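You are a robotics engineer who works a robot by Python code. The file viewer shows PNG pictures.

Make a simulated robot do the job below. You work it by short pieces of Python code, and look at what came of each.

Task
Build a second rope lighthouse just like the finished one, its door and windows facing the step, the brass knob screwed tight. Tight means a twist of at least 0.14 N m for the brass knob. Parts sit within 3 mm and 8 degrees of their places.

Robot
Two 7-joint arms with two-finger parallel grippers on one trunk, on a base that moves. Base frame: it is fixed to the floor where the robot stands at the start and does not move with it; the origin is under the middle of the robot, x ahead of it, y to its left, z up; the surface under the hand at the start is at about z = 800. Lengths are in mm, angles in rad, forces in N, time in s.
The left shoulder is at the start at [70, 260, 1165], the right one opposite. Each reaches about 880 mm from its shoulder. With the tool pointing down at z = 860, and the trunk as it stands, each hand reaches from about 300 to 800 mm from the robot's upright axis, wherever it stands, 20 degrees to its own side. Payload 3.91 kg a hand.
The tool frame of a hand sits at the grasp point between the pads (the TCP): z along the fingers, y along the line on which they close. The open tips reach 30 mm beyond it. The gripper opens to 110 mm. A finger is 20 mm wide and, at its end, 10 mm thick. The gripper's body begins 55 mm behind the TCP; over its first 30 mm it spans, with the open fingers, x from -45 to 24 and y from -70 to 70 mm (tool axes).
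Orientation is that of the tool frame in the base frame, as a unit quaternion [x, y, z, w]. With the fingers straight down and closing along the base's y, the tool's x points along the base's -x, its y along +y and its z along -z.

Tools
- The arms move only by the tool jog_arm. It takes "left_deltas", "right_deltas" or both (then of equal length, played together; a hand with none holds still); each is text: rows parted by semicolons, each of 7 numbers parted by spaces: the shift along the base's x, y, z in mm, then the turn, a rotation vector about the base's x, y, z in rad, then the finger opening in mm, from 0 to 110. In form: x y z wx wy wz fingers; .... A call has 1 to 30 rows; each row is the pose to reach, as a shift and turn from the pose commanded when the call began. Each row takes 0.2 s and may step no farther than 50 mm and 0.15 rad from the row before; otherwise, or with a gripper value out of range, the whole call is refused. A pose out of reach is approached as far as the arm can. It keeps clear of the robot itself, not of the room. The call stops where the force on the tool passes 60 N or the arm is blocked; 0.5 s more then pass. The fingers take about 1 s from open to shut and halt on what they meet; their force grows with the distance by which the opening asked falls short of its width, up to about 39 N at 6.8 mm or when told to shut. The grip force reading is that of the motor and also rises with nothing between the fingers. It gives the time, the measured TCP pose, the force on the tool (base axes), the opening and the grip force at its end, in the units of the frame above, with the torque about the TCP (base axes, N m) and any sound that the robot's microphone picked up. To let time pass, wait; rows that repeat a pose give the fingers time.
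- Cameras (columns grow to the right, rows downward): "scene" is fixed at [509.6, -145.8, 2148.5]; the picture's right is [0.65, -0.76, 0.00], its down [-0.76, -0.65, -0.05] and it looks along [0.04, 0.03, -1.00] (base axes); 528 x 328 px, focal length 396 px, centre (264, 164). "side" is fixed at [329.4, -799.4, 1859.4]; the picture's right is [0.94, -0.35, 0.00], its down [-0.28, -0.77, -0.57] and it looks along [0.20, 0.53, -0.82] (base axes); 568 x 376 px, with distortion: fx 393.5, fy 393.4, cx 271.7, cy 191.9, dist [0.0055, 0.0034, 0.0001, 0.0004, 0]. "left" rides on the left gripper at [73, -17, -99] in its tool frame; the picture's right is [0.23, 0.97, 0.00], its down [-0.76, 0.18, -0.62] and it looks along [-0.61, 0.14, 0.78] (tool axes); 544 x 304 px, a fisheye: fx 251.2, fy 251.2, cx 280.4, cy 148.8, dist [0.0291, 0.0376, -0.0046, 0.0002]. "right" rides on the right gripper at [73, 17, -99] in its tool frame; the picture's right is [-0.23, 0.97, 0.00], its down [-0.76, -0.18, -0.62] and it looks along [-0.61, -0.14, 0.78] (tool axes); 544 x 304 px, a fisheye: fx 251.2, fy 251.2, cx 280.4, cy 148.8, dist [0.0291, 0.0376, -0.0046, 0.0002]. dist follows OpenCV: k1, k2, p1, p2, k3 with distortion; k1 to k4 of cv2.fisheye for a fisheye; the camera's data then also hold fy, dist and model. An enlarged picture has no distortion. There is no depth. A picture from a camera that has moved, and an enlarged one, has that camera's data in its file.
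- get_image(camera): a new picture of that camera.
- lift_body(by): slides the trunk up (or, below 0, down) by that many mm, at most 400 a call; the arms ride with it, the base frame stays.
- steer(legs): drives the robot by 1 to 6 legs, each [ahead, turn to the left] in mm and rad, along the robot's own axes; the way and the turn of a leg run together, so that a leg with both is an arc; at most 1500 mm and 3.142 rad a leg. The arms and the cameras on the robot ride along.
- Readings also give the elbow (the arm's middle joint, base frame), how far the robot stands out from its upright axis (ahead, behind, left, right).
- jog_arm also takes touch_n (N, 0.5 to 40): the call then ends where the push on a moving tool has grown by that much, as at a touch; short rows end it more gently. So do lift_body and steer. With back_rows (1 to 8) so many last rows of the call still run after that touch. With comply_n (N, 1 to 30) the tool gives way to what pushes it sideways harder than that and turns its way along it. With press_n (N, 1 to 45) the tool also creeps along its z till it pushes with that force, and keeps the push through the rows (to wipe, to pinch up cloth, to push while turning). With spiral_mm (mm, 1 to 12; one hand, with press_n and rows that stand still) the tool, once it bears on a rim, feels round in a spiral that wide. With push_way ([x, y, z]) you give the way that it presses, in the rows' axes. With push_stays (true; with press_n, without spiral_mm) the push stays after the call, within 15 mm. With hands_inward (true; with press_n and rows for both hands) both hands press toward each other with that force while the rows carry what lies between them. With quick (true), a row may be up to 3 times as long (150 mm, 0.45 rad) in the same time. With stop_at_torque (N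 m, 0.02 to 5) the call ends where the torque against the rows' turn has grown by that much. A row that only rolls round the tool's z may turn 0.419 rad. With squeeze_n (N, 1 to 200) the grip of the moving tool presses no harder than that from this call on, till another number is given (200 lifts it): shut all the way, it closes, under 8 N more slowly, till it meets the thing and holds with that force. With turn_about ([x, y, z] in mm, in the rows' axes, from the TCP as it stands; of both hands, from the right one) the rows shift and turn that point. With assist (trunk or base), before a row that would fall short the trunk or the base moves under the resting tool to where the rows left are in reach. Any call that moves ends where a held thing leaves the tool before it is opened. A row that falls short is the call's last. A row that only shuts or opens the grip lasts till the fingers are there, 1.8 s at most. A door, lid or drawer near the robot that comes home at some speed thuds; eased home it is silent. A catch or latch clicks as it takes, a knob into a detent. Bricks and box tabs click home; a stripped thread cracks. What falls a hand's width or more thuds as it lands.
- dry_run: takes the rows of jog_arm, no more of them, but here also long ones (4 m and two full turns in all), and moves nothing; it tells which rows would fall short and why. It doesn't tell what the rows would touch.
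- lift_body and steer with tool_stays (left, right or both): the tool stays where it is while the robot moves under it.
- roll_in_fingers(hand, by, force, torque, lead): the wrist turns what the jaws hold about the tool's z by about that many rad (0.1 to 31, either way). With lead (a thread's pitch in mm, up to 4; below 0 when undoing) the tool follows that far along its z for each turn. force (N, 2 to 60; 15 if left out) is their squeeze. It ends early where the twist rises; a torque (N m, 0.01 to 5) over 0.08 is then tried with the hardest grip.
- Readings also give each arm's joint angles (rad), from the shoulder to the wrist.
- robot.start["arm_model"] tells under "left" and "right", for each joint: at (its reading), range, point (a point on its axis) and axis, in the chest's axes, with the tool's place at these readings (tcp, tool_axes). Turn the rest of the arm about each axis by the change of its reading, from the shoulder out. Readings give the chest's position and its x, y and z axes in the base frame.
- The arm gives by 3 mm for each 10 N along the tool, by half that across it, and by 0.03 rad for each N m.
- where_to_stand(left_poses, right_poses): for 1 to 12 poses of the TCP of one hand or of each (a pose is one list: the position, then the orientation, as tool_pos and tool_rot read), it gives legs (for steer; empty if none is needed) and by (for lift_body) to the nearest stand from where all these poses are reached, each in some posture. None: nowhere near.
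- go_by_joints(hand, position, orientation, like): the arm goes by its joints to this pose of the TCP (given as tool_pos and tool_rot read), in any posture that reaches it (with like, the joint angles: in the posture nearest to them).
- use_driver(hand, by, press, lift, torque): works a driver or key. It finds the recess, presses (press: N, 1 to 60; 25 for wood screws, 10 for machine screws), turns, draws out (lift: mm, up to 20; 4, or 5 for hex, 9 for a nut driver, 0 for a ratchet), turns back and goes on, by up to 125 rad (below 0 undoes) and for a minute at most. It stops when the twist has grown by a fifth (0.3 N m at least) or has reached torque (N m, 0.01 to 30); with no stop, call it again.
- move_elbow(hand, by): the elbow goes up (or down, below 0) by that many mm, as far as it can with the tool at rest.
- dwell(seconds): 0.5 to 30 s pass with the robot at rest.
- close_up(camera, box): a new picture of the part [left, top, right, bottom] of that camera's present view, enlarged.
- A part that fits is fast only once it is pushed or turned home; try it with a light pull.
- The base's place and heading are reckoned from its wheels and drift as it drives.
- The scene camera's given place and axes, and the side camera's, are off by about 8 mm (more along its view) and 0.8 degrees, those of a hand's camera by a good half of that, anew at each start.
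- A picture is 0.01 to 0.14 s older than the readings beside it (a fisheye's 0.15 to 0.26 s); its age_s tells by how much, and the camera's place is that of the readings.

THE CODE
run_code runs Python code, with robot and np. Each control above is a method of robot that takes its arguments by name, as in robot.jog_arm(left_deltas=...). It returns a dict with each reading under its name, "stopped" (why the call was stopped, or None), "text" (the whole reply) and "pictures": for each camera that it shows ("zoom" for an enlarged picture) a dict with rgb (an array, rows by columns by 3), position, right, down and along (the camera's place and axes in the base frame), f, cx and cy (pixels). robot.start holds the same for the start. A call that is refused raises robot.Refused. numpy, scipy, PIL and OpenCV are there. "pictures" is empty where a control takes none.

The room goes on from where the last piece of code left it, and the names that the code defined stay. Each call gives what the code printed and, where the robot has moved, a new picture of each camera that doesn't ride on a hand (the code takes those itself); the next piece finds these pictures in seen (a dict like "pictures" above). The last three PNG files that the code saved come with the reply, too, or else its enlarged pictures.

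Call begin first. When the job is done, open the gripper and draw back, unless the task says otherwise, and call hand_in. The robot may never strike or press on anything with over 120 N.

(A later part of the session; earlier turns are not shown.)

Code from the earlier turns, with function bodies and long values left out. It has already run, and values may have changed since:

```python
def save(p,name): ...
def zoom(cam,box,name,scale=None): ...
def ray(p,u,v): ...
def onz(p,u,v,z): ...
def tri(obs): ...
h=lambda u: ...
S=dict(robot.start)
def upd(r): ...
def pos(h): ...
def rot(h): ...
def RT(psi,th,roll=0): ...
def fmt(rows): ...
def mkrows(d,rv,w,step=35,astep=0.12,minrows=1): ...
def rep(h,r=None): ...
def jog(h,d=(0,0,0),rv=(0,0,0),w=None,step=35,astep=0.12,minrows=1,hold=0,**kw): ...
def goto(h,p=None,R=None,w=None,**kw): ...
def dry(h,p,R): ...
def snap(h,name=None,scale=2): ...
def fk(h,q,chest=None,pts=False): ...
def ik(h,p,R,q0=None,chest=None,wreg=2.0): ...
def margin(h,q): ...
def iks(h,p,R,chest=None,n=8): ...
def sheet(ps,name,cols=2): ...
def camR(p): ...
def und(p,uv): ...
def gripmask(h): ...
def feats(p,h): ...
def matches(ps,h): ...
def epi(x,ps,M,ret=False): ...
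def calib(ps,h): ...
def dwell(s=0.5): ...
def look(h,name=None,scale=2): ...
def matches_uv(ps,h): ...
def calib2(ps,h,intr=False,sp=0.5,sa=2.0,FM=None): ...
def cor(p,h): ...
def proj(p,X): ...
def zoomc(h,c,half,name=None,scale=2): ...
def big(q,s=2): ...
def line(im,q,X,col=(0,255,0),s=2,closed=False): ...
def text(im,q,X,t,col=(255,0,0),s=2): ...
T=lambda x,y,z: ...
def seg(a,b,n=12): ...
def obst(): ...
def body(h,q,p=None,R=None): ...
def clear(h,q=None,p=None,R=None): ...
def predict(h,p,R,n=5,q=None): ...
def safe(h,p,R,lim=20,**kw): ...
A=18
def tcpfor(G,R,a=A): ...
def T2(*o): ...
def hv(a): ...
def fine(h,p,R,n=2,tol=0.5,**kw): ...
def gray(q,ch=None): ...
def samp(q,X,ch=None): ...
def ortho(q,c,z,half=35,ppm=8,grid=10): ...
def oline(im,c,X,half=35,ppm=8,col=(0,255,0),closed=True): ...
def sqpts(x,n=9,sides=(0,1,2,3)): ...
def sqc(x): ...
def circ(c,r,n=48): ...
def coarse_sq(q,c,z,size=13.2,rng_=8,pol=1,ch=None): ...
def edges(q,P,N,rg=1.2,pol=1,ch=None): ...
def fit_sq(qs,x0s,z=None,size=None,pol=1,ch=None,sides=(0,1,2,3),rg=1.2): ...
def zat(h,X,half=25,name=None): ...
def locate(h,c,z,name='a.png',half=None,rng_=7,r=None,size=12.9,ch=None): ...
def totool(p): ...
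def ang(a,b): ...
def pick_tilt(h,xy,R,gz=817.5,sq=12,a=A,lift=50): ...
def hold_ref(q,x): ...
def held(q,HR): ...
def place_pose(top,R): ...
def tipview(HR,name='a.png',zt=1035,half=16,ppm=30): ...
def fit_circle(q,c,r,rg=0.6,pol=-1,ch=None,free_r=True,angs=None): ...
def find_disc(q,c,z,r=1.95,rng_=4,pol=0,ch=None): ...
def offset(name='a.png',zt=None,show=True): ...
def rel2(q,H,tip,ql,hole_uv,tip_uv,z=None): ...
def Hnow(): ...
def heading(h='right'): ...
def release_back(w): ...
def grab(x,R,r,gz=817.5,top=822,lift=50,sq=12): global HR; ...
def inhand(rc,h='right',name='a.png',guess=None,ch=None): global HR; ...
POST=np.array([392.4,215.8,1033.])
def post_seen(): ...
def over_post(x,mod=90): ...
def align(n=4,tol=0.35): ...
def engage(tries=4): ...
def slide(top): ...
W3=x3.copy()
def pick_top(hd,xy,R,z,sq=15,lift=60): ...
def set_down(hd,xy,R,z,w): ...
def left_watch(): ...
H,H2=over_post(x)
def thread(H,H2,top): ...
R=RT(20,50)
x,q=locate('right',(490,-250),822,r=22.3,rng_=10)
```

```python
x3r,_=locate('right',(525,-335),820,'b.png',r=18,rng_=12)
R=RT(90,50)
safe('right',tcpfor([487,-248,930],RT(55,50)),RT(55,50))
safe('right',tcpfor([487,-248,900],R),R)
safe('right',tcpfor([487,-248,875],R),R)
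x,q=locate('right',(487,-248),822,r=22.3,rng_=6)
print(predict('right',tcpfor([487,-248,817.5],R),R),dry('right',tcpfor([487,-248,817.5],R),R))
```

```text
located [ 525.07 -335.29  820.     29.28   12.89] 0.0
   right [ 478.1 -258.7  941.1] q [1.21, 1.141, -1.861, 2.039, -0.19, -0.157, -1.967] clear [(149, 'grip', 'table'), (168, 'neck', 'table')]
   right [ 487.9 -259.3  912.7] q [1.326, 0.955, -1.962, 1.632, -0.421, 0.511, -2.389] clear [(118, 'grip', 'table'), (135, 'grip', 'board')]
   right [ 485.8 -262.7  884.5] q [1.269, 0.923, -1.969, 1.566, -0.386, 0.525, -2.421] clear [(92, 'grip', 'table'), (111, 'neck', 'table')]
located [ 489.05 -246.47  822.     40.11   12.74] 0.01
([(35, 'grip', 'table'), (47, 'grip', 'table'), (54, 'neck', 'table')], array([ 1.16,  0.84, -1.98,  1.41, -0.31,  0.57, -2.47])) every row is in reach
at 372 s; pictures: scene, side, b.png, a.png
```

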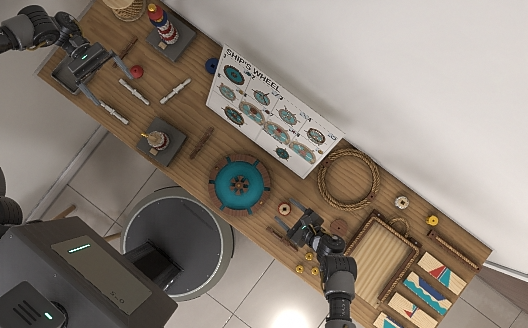

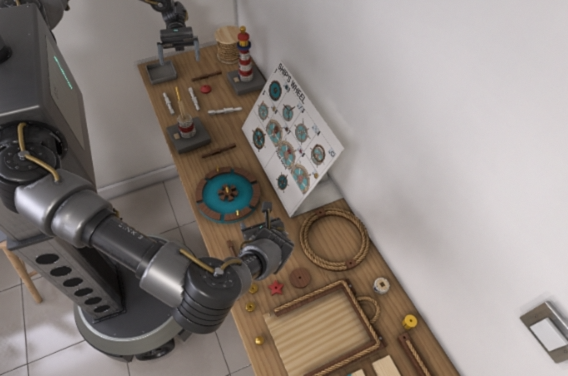

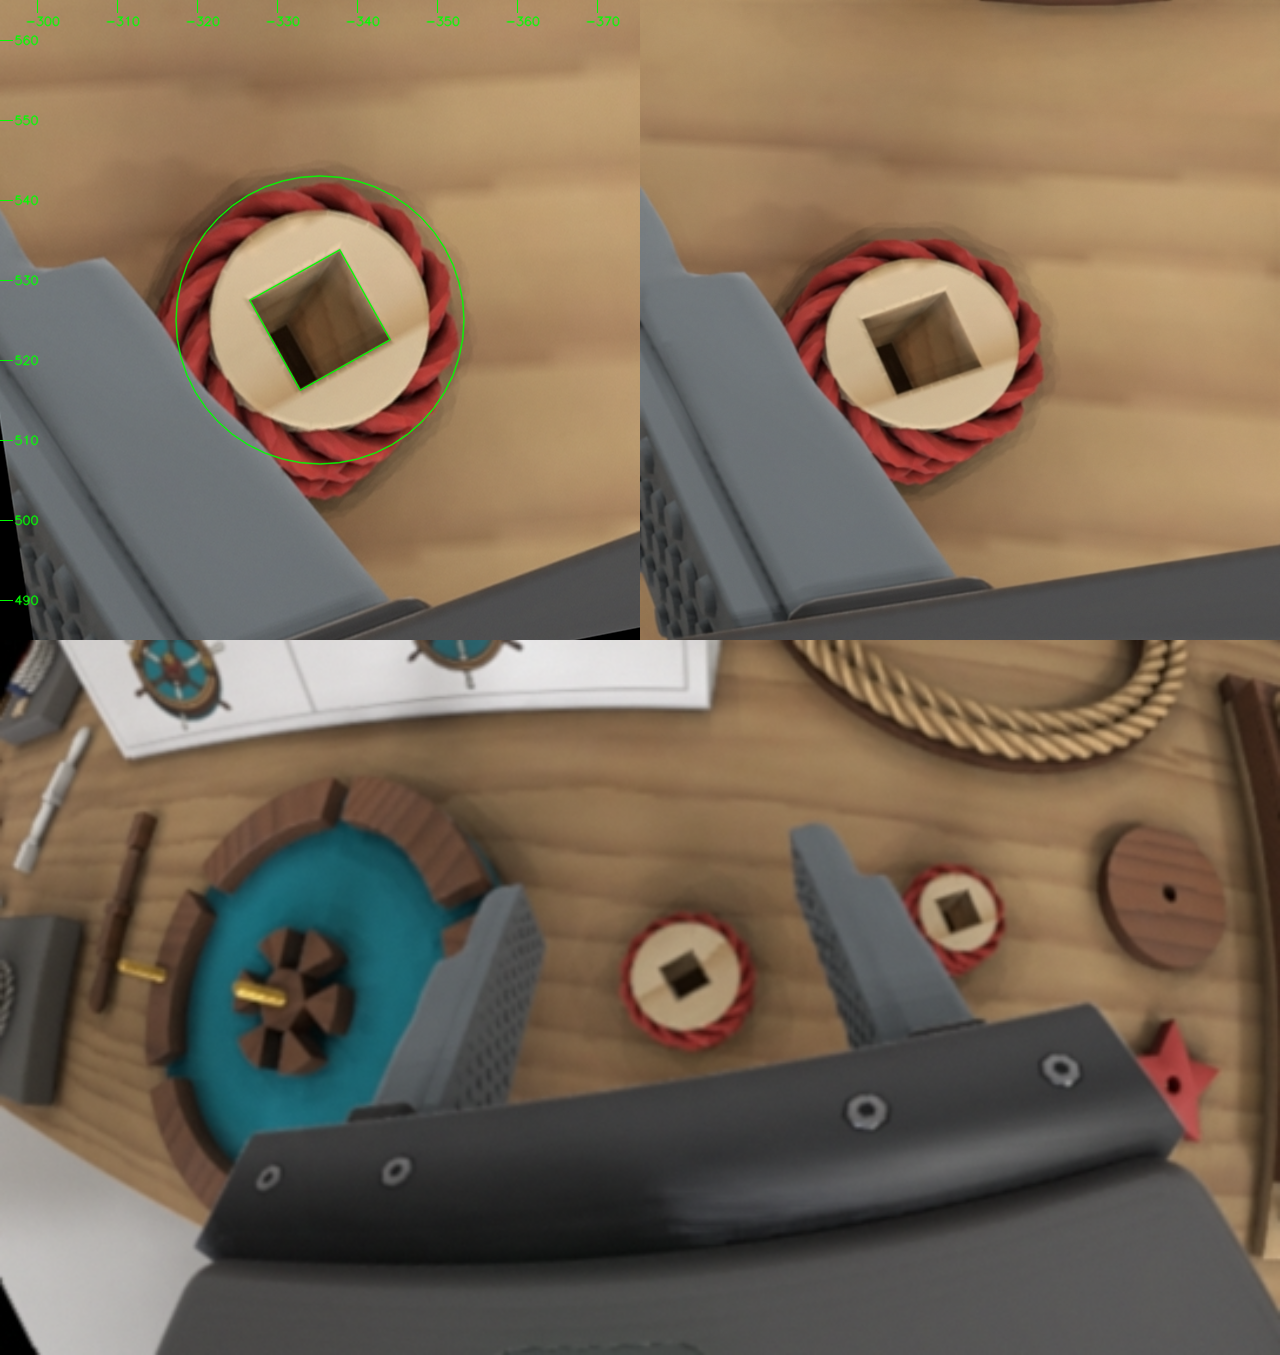

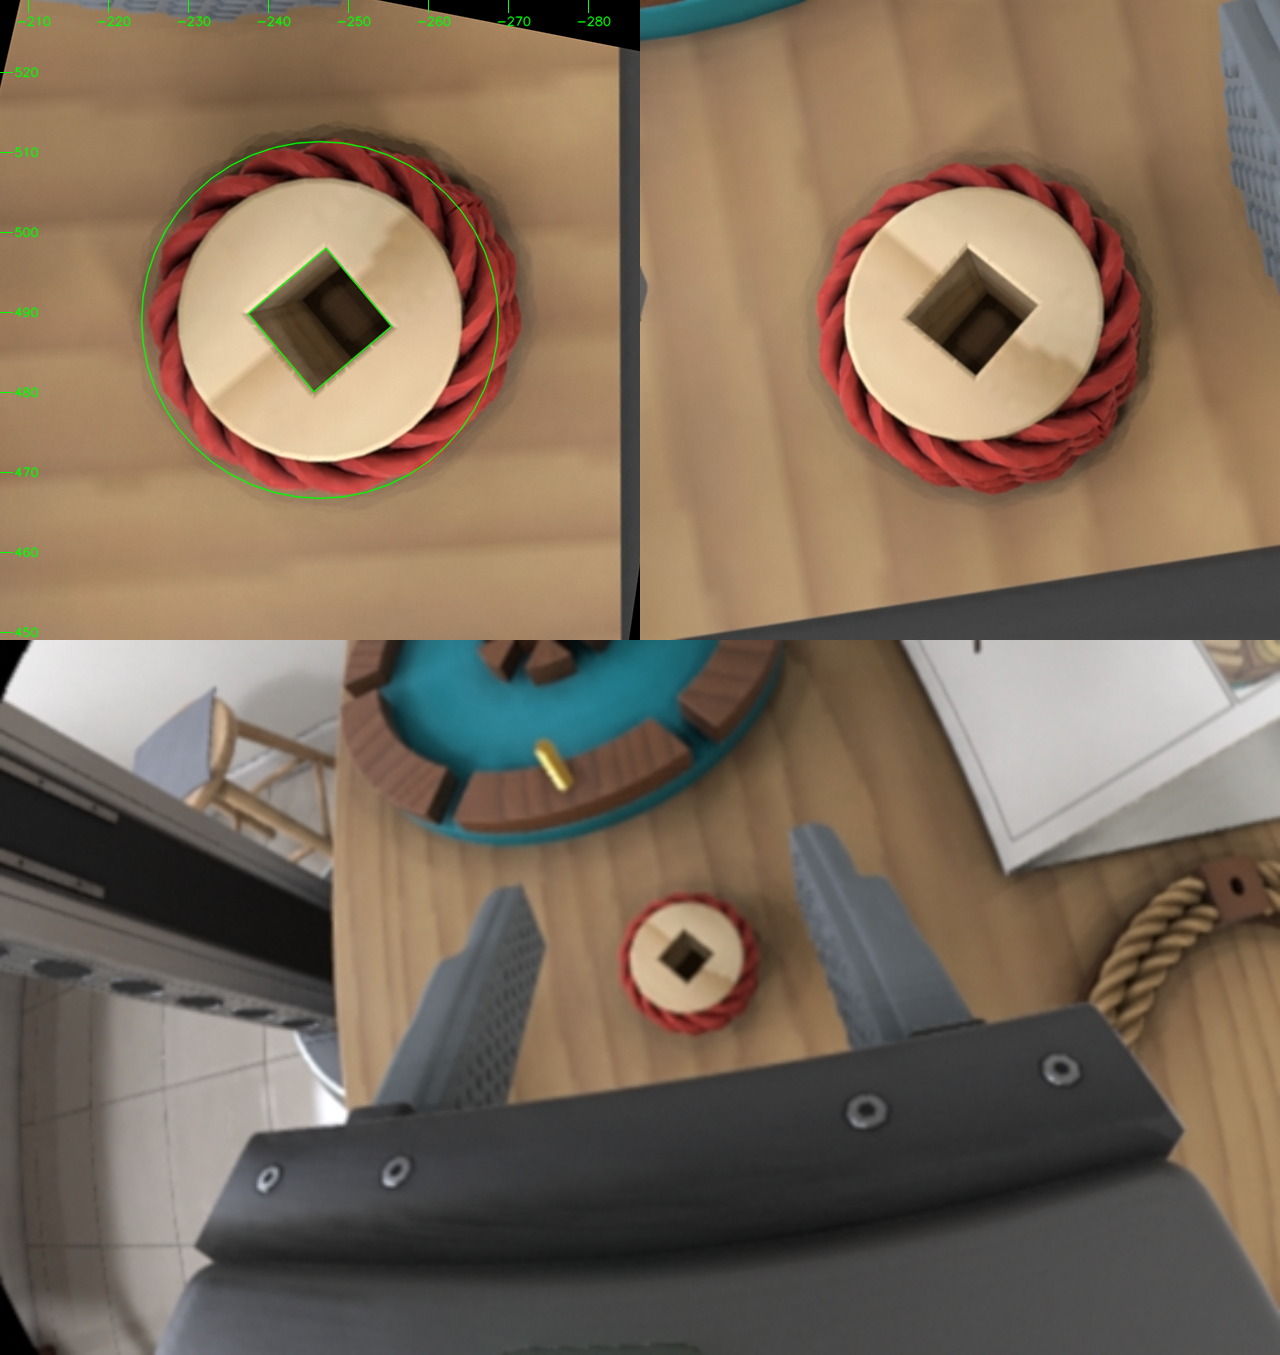

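```python
x[:2]=(488.2,-247.2)
x=grab(x,R,22.3,lift=60)
x=inhand(17.7)
H,H2=over_post(x)
ql=post_seen()
```

```text
right pos [ 488.  -260.1  828.9] F [-0.2, 0.5, -1.0] T [-0.01, 0.02, 0.01] w 64.8 g 0.1 q [1.152, 0.84, -1.972, 1.408, -0.318, 0.565, -2.468] elb [313.3, -525.9, 1178.4] stop: None
right pos [ 488.4 -261.8  828.2] F [-0.6, -0.3, 0.5] T [0.05, 0.0, 0.0] w 44.7 g 10.7 q [1.155, 0.841, -1.974, 1.412, -0.319, 0.557, -2.47] elb [315.3, -522.8, 1177.8] stop: None
located [ 488.96 -245.43  882.1    38.69   12.92] 0.07
right pos [ 488.  -260.   888.2] F [-0.1, -0.4, -0.5] T [0.02, 0.01, 0.01] w 44.7 g 10.1 q [1.272, 0.923, -1.951, 1.578, -0.407, 0.51, -2.414] elb [307.5, -544.4, 1214.6] stop: None
size-based dz [ 0.14 -0.39  1.05]
[ 5.05  1.04 14.57]
sq [ 489.16 -245.88  882.63   39.98   13.2 ] 0.06 core [ 489.14 -245.71  882.63] 17.94 0.022
x [ 489.36 -246.39  884.24   39.98   13.03] t [ 4.12  0.97 14.55]
turn -32.879999999999995 heading 57.19355001464484
   right [ 486.9 -259.4 1092.2] q [1.728, 1.094, -1.887, 1.906, -0.672, 0.567, -2.122] clear [(214, 'grip', 'board'), (258, 'grip', 'bwall')]
   right [ 382.7  203.3 1089.6] q [1.74, -0.243, -1.789, 1.997, -0.899, -0.771, -0.483] clear [(94, 'grip', 'post'), (104, 'neck', 'post')]
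H [ 393.99  215.32 1068.43    7.14   13.03] [ 393.    215.62 1067.84]
at 391 s; pictures: scene, side, a.png, b.png
```

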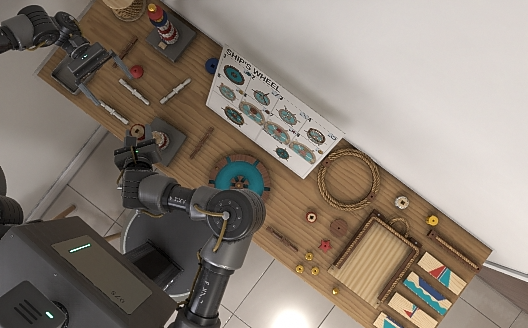

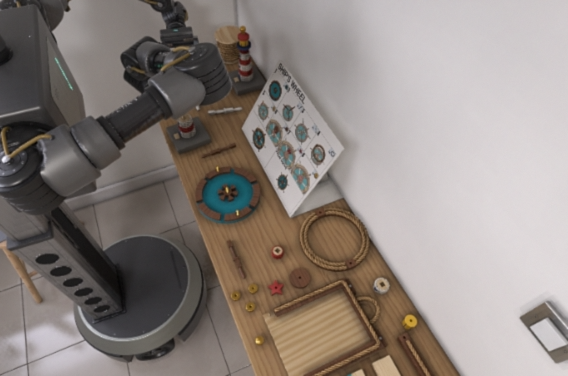

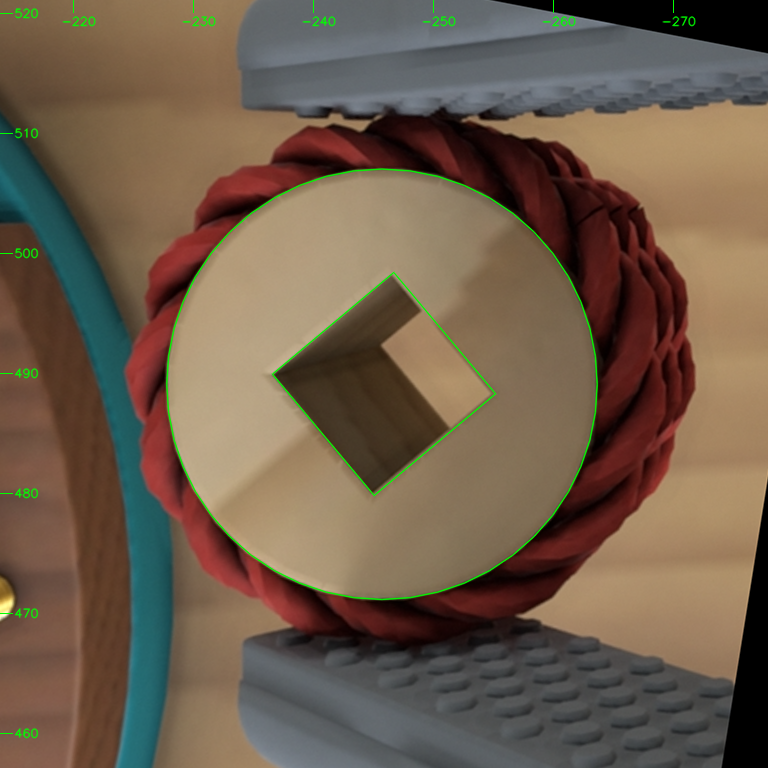

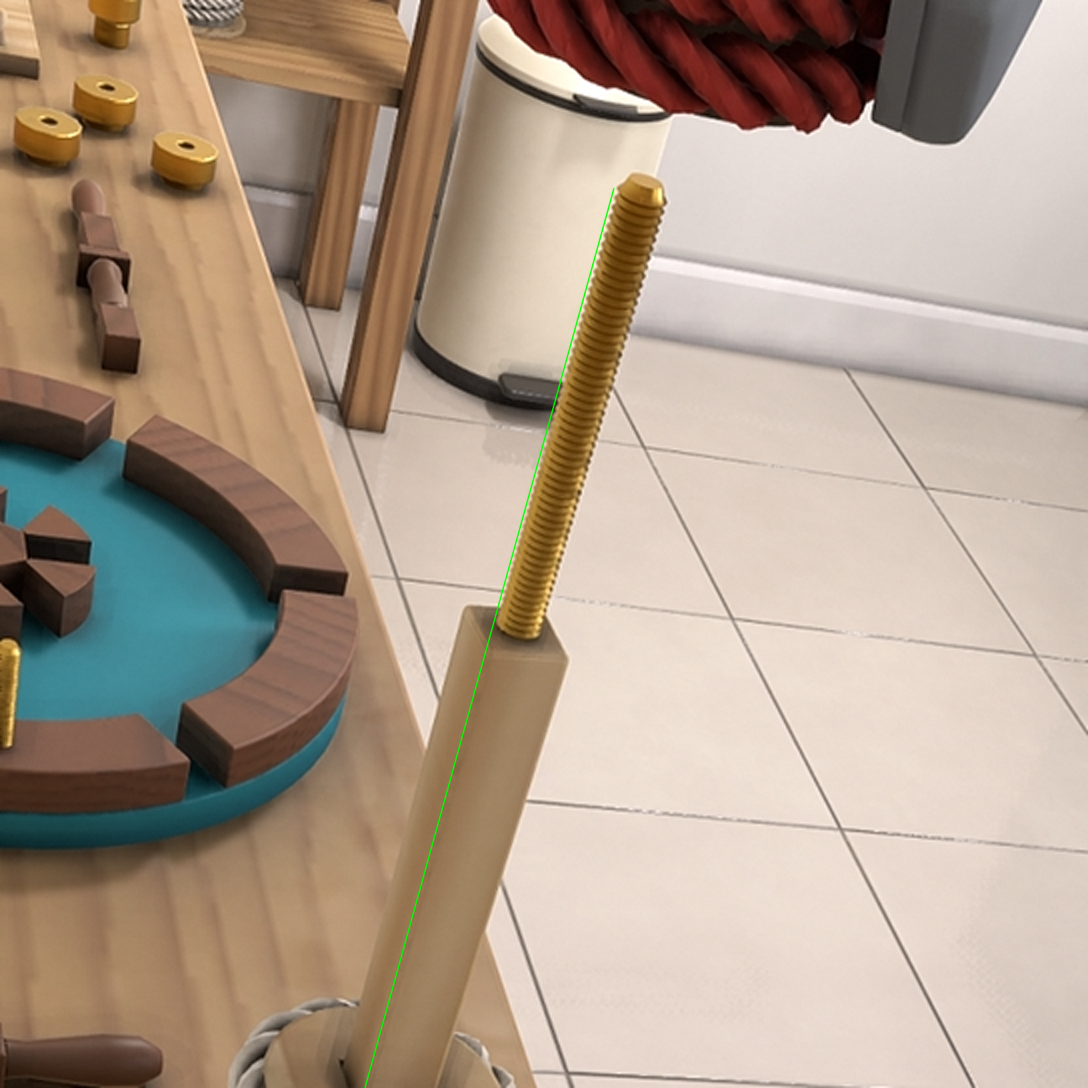

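```python
thread(H,H2,899+24)
```

```text
H [ 393.09  216.8  1005.8     7.12   13.03] tip [392.89 216.  ] r 2.00 e 0.043 off [-0.2 -0.8] F [1.3, -0.1, -0.8]
H [ 391.21  216.03 1006.      7.14   13.03] tip [391.68 215.74] r 2.02 e 0.056 off [ 0.47 -0.29] F [-0.8, -0.4, -0.6]
H [ 392.88  215.48 1005.68    7.12   13.03] tip [393.21 216.03] r 2.01 e 0.052 off [0.34 0.55] F [0.1, -0.8, 0.5]
H [ 394.5   215.07 1005.28    7.08   13.03] tip [393.46 215.41] r 2.18 e 0.054 off [-1.03  0.34] F [1.5, 0.5, 0.3]
engage [392.2 214.  986.    7.2  13. ] [-0.5, -0.7, 0.1]
slide [393.5 215.3 938.    7.1  13. ] [-1.6, 0.0, -0.8] [(33, 'grip', 'post')]
slide [393.  215.3 930.    7.1  13. ] [-0.9, -0.4, -1.3] [(33, 'cam', 'post')]
STOPPED: stopped in row 12 (right hand): the force on the tool changed by as much as was asked; the commanded pose now lies on the row's line, as far along as the tool got
seat [392.7 213.9 921.7   7.1  13. ] [-1.4, -0.3, 0.0]
seated True
at 414 s; pictures: scene, side, a.png, b.png
```

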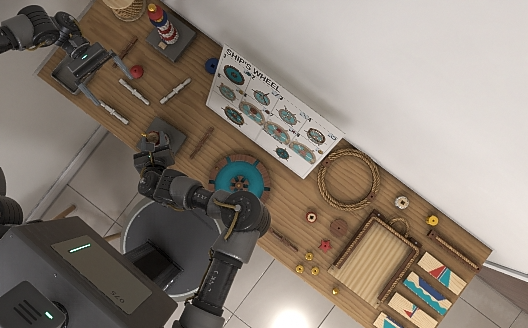

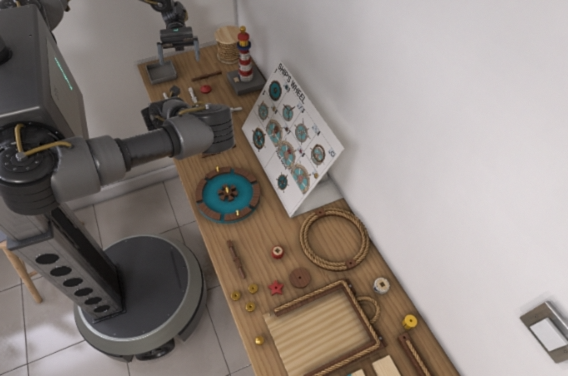

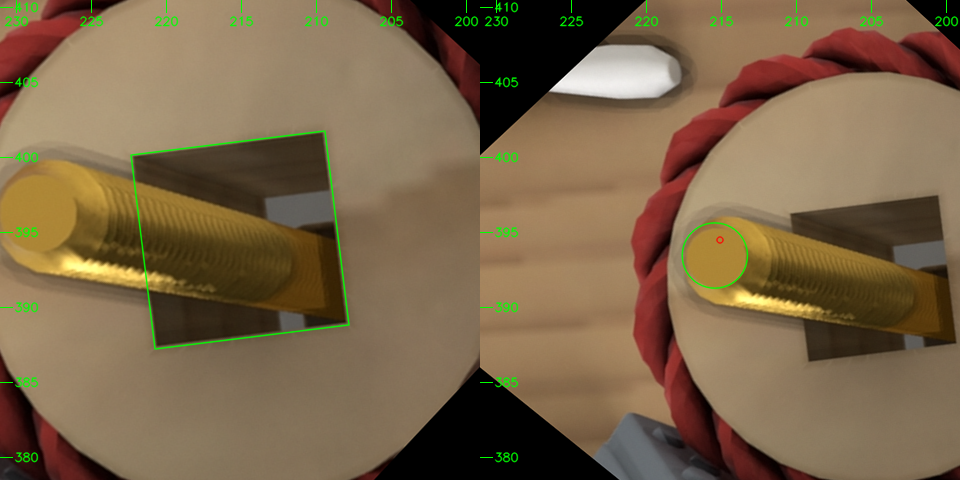

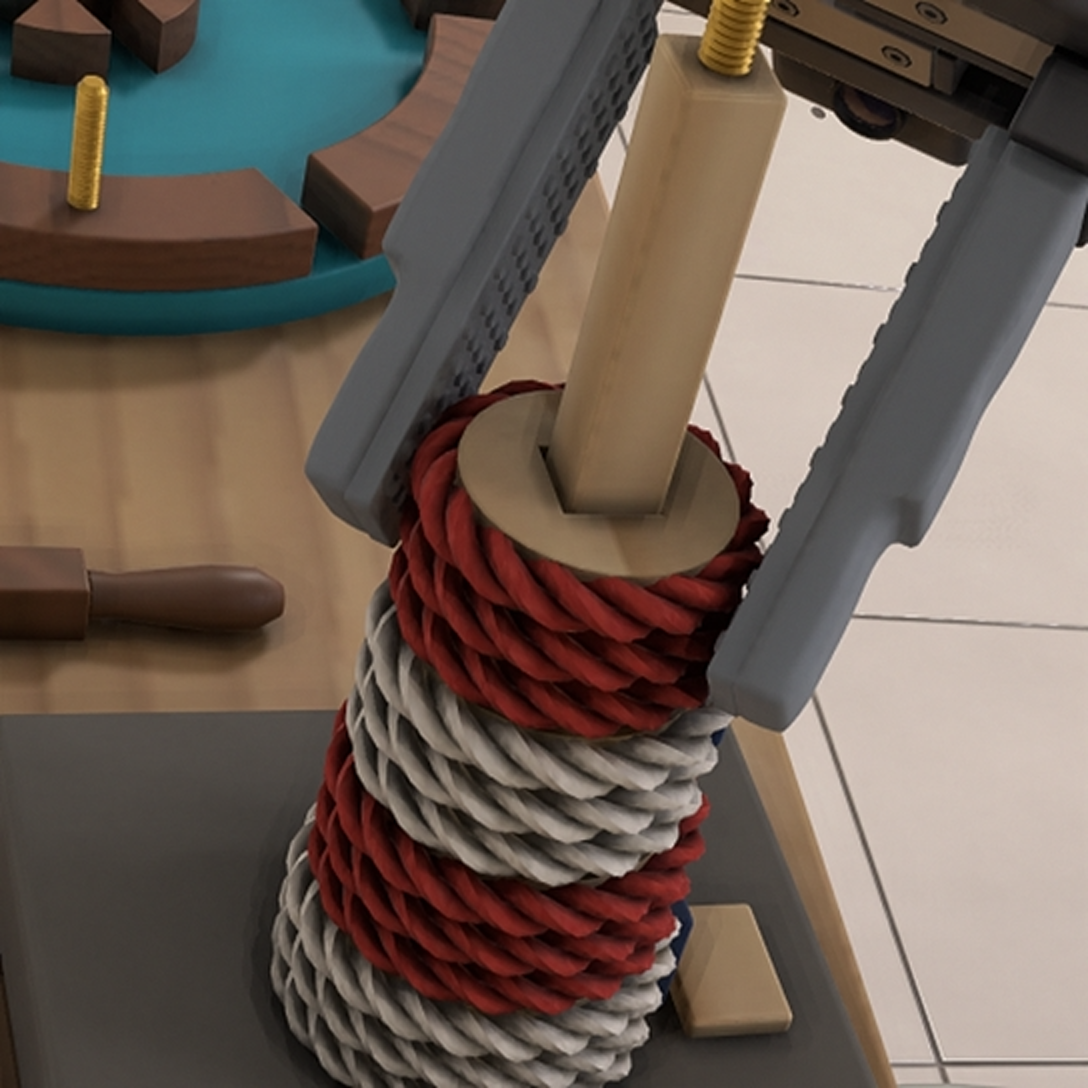

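```python
release_back(64)
safe('right',[430,-20,1060],RT(50,48))
safe('right',[560,-330,1180],RT(5,45))
safe('left',[490,390,1150],RT(-70,50))
safe('left',[520,380,1300],RT(-30,30))
print(S['chest position'],S['left_elbow'],S['right_elbow'])
r=upd(robot.lift_body(by=-190)); rep('left'); rep('right'); print(clear('left'),clear('right'))
R=RT(-15,50)
print(dry('right',tcpfor([760,-535,880],R),R),predict('right',tcpfor([760,-535,880],R),R))
print(dry('right',tcpfor([760,-535,817],R),R),predict('right',tcpfor([760,-535,817],R),R))
R=RT(-25,50)
print(dry('right',tcpfor([780,-645,817],R),R),predict('right',tcpfor([780,-645,817],R),R))
```

```text
right pos [384.5 203.5 927.5] F [-1.0, -0.9, 0.5] T [-0.01, 0.01, 0.0] w 63.5 g 0.1 q [1.347, -0.197, -2.086, 1.777, -0.354, -0.918, -1.103] elb [423.2, -159.8, 1201.0] stop: None
   right [ 429.6  -20.2 1059.6] q [1.7, 0.382, -1.981, 2.382, -0.648, -0.859, -0.813] clear [(221, 'grip', 'post'), (260, 'neck', 'post')]
   right [ 561.2 -330.3 1179.6] q [2.21, 0.942, -2.142, 2.208, -0.977, -0.428, -0.494] clear [(253, 'cam', 'bwall'), (273, 'grip', 'bwall')]
   left [ 491.3  389.1 1148.7] q [1.714, 1.374, -1.63, 1.847, -0.901, 0.583, -2.068] clear [(25, 'upper', 'lwall'), (35, 'fore', 'lwall')]
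SHORT 3.5 0.006 time: 426.1
left_tool_pos: [519.7, 382.3, 1302.6]
left_tool_rot: [0.933, -0.25, 0.249, 0.07]
left_force: [-0.4, -0.6, -0.4]
left_wrist_torque: [-0.01, -0.03, -0.03]
left_width: 109.9
left_grasp_force: 0.1
left_joint angles: [2.286, 1.068, -1.709, 1.876, -1.424, 0.318, -1.194]
left_elbow: [232.2, 579
   left [ 519.7  382.3 1302.6] q [2.286, 1.068, -1.709, 1.876, -1.424, 0.318, -1.194] clear [(72, 'upper', 'lwall'), (82, 'fore', 'lwall')]
[1.4, 0.6, 1296.2] [232.2, 579.2, 1429.1] [276.2, -550.7, 1429.3]
left pos [ 518.5  381.4 1111.9] F [-1.0, 0.0, -0.4] T [-0.02, -0.01, -0.01] w 109.9 g 0.1 q [2.285, 1.072, -1.709, 1.88, -1.422, 0.316, -1.196] elb [231.2, 576.8, 1245.1] stop: None
right pos [ 560.6 -330.3  989.4] F [0.5, -0.7, -0.5] T [0.02, 0.04, 0.0] w 63.5 g 0.2 q [2.222, 0.937, -2.166, 2.208, -0.962, -0.431, -0.494] elb [273.7, -548.0, 1246.1] stop: None
[(72, 'upper', 'lwall'), (82, 'fore', 'lwall'), (168, 'grip', 'model')] [(182, 'grip', 'board'), (203, 'grip', 'table'), (209, 'neck', 'board')]
every row is in reach ([(84, 'grip', 'bwall'), (96, 'cam', 'bwall'), (98, 'grip', 'table')], array([ 1.8 ,  0.84, -2.24,  1.23, -0.48, -0.26, -0.89]))
every row is in reach ([(35, 'grip', 'table'), (54, 'neck', 'table'), (68, 'grip', 'table')], array([ 1.67,  0.81, -2.25,  1.17, -0.35, -0.28, -0.89]))
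every row is in reach ([(35, 'grip', 'table'), (54, 'neck', 'table'), (57, 'grip', 'bwall')], array([ 1.54,  0.71, -2.24,  0.65, -0.35, -0.01, -0.86]))
at 429 s; pictures: scene, side
```

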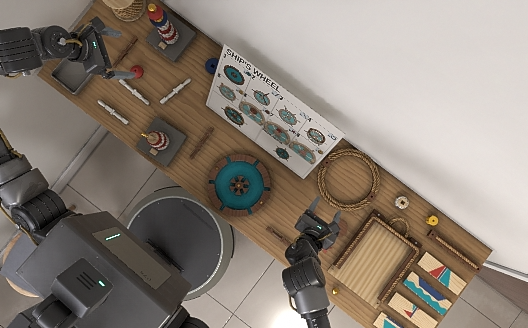

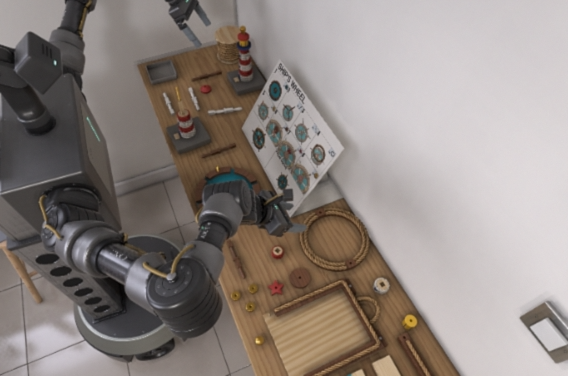

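```python
R=RT(-15,35)
safe('right',tcpfor([690,-500,980],R),R,w=60)
pA=cor(look('right'),'right'); qA=zoomc('right',proj(pA,[700,-580,820])[0],95,'b.png')
safe('right',tcpfor([760,-535,885],R),R)
x,q=locate('right',W3,822,r=20,rng_=7)
```

```text
SHORT 3.6 0.004 time: 430.7
left_tool_pos: [518.7, 381.4, 1111.5]
left_tool_rot: [0.933, -0.251, 0.249, 0.07]
left_force: [-0.7, 1.0, -0.3]
left_wrist_torque: [0.0, 0.04, -0.03]
left_width: 109.9
left_grasp_force: 0.0
left_joint angles: [2.285, 1.072, -1.709, 1.878, -1.422, 0.316, -1.196]
left_elbow: [228.4, 581.0,
   right [ 681.8 -495.9  991.9] q [2.084, 0.853, -2.14, 1.388, -1.021, -0.075, -0.787] clear [(126, 'cam', 'bwall'), (133, 'grip', 'bwall')]
SHORT 4.0 0.003 time: 432.5
left_tool_pos: [518.6, 381.5, 1111.5]
left_tool_rot: [0.933, -0.251, 0.249, 0.07]
left_force: [0.3, 0.4, 0.2]
left_wrist_torque: [-0.01, 0.01, 0.02]
left_width: 109.9
left_grasp_force: 0.1
left_joint angles: [2.288, 1.07, -1.709, 1.874, -1.426, 0.319, -1.197]
left_elbow: [230.0, 576.8, 1
   right [ 749.4 -530.6  903.3] q [1.798, 0.719, -2.124, 0.937, -0.803, 0.052, -0.974] clear [(63, 'cam', 'bwall'), (69, 'grip', 'bwall')]
located [ 758.1  -532.45  822.      7.35   12.89] 0.01
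at 433 s; pictures: scene, side, b.png, a.png
```

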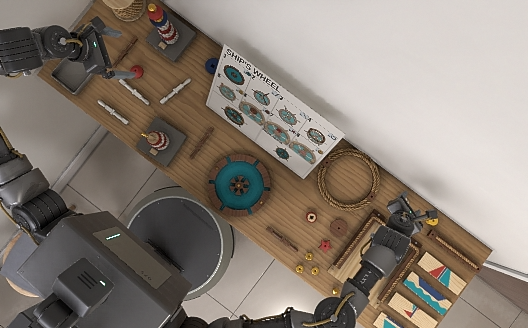

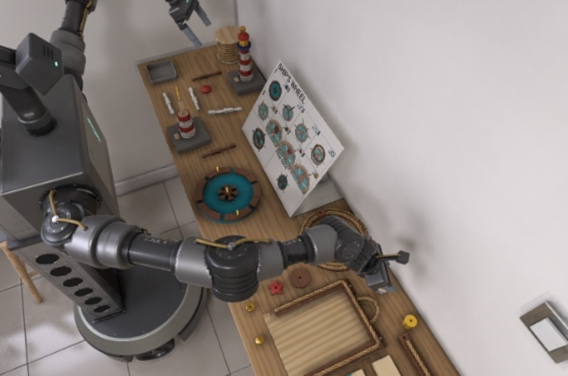

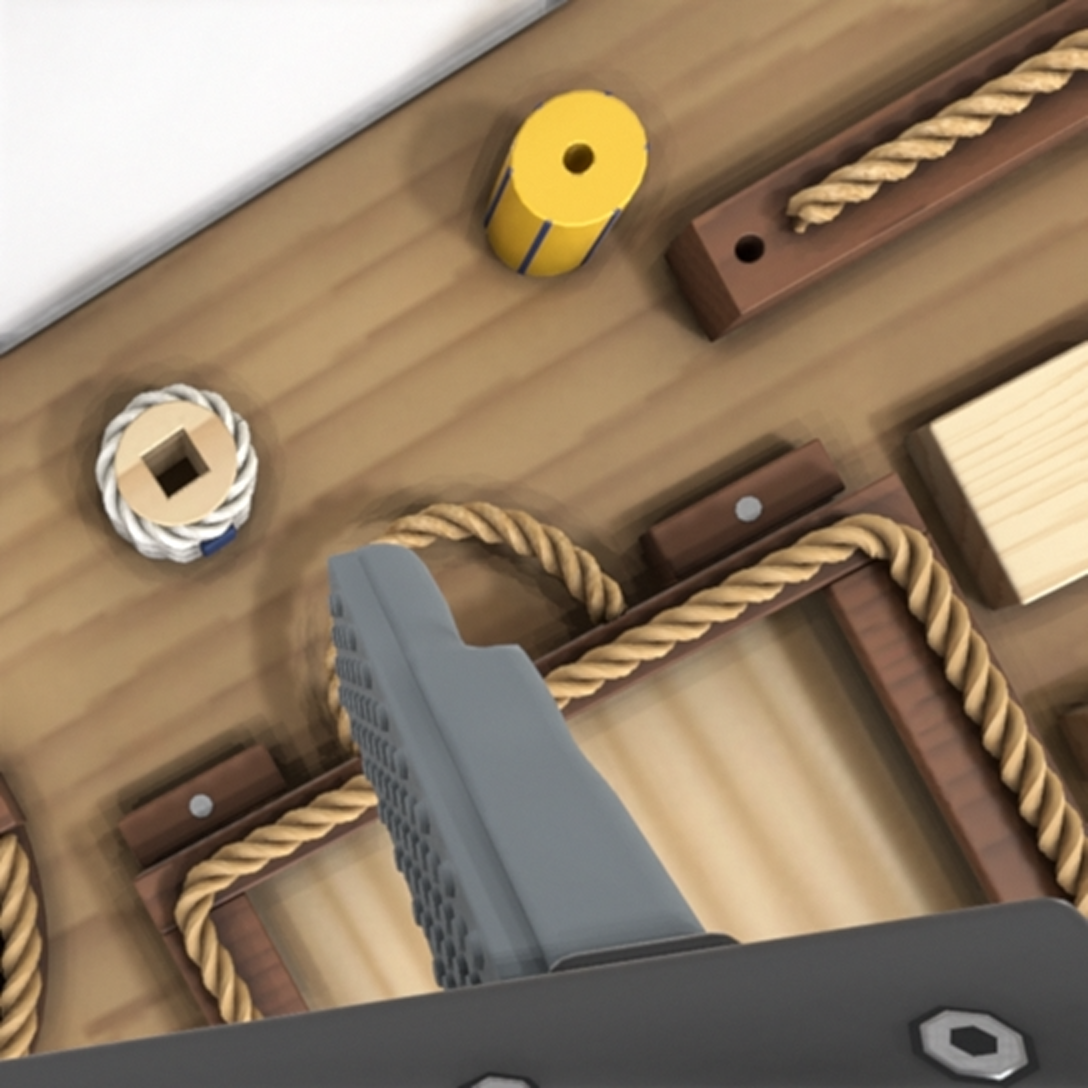

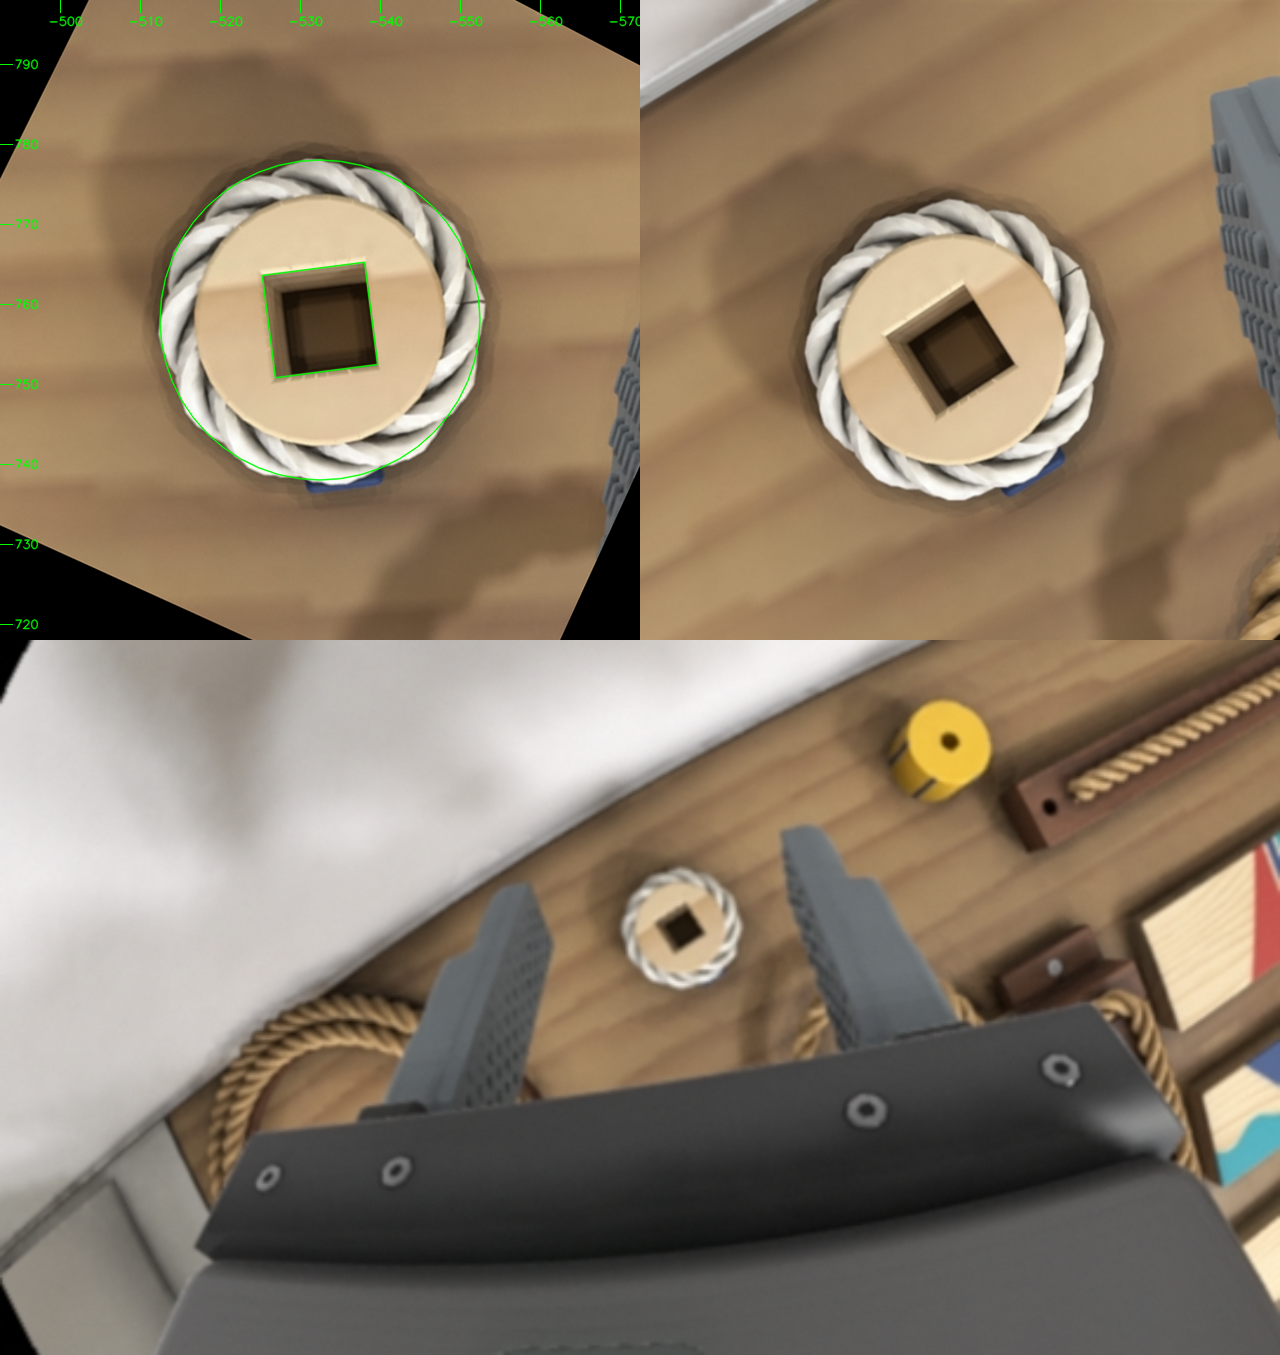

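```python
pB=cor(snap('right'),'right'); k=544/1280
B=lambda u,v:(pB,(u+.5)*k-.5,(v-640+.5)*k-.5)
Aq=lambda u,v:(qA,h(u),h(v))
print('lantern top',tri([Aq(578,158),B(950,741)]))
print('nail',tri([Aq(748,509),B(1054,967)]))
print('frame corner rope',tri([Aq(885,530),B(1128,1002)]))
print('bar hole',tri([Aq(749,248),B(1050,807)]))
print('plank corner',tri([Aq(931,428),B(1141,921)]))
for z in (810,825): print('loop',[onz(qA,h(u),h(v),z).round() for u,v in [(335,690),(390,535),(470,515),(560,560)]])
```

```text
lantern top (array([ 776.5, -645.2,  830.1]), [0.2, 0.2])
nail (array([ 686.3, -654.9,  812. ]), [0.2, 0.2])
frame corner rope (array([ 667.9, -668. ,  833.8]), [0.6, 0.6])
bar hole (array([ 741.6, -674.6,  821.6]), [0.2, 0.2])
plank corner (array([ 684.9, -701.5,  809.3]), [0.1, 0.1])
loop [array([ 691., -546.,  810.]), array([ 721., -576.,  810.]), array([ 716., -596.,  810.]), array([ 695., -611.,  810.])]
loop [array([ 690., -545.,  825.]), array([ 718., -573.,  825.]), array([ 714., -592.,  825.]), array([ 695., -606.,  825.])]
at 433 s; pictures: none, as the robot has not moved
```

```python
R=RT(-15,35)
z0=pick_tilt('right',np.array(x[:2])-1.0*R.apply([0,1,0])[:2],R,gz=817.5,lift=70)
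x,q=locate('right',tcpfor(pos('right'),R,-A),822+pos('right')[2]-z0,r=20,rng_=5); print(heading())
safe('right',tcpfor([650,-450,950],R),R,step=25)
R2=RT(5,35)
safe('right',tcpfor([490,-250,930],R2),R2,step=25)
safe('right',tcpfor([490,-250,850],R2),R2,step=20)
T_=tcpfor([490,-250,817.5],R2)
set_down('right',T_[:2],R2,z0,60)
x,q=locate('right',(490,-250),822,'b.png',r=20)
```

```text
SHORT 4.6 0.004 time: 434.1
left_tool_pos: [518.6, 381.3, 1111.5]
left_tool_rot: [0.933, -0.251, 0.249, 0.07]
left_force: [-0.2, 0.0, -0.3]
left_wrist_torque: [-0.01, -0.01, 0.01]
left_width: 109.9
left_grasp_force: 0.1
left_joint angles: [2.288, 1.07, -1.709, 1.874, -1.426, 0.319, -1.197]
left_elbow: [230.0, 576.8
right pos [ 746.9 -528.8  831.6] F [-0.5, 0.4, 0.1] T [-0.01, 0.01, 0.01] w 60.3 g 0.0 q [1.656, 0.712, -2.107, 0.916, -0.693, 0.007, -0.967] elb [375.1, -485.8, 1115.0] stop: None
right pos [ 746.9 -527.5  833.1] F [-0.2, 0.1, 1.1] T [-0.04, 0.0, -0.01] w 40.1 g 9.2 q [1.656, 0.712, -2.105, 0.916, -0.695, 0.007, -0.967] elb [375.0, -486.2, 1118.2] stop: None
located [ 759.03 -532.49  891.      6.99   13.39] 0.04
-15.198400349083435
   right [ 638.6 -446.   966.2] q [2.044, 0.918, -2.046, 1.686, -1.108, -0.248, -0.593] clear [(165, 'grip', 'board'), (168, 'cam', 'bwall')]
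   right [ 481.1 -250.6  945.7] q [2.103, 0.705, -1.995, 2.461, -1.246, -0.408, 0.058] clear [(171, 'grip', 'table'), (189, 'neck', 'table')]
   right [ 480.9 -251.2  864.5] q [1.866, 0.686, -2.066, 2.416, -1.196, -0.684, -0.002] clear [(91, 'grip', 'table'), (108, 'neck', 'table')]
STOPPED: stopped in row 9 (right hand): the force on the tool changed by as much as was asked; the commanded pose now lies on the row's line, as far along as the tool got
right pos [ 479.6 -251.3  832.5] F [-1.1, 0.2, -0.8] T [0.01, -0.02, 0.0] w 40.1 g 9.6 q [1.77, 0.684, -2.075, 2.377, -1.168, -0.764, -0.052] elb [377.2, -476.1, 1153.4] stop: None
located [ 492.87 -250.52  822.     27.59   12.83] 0.0
at 456 s; pictures: scene, side, a.png, b.png
```

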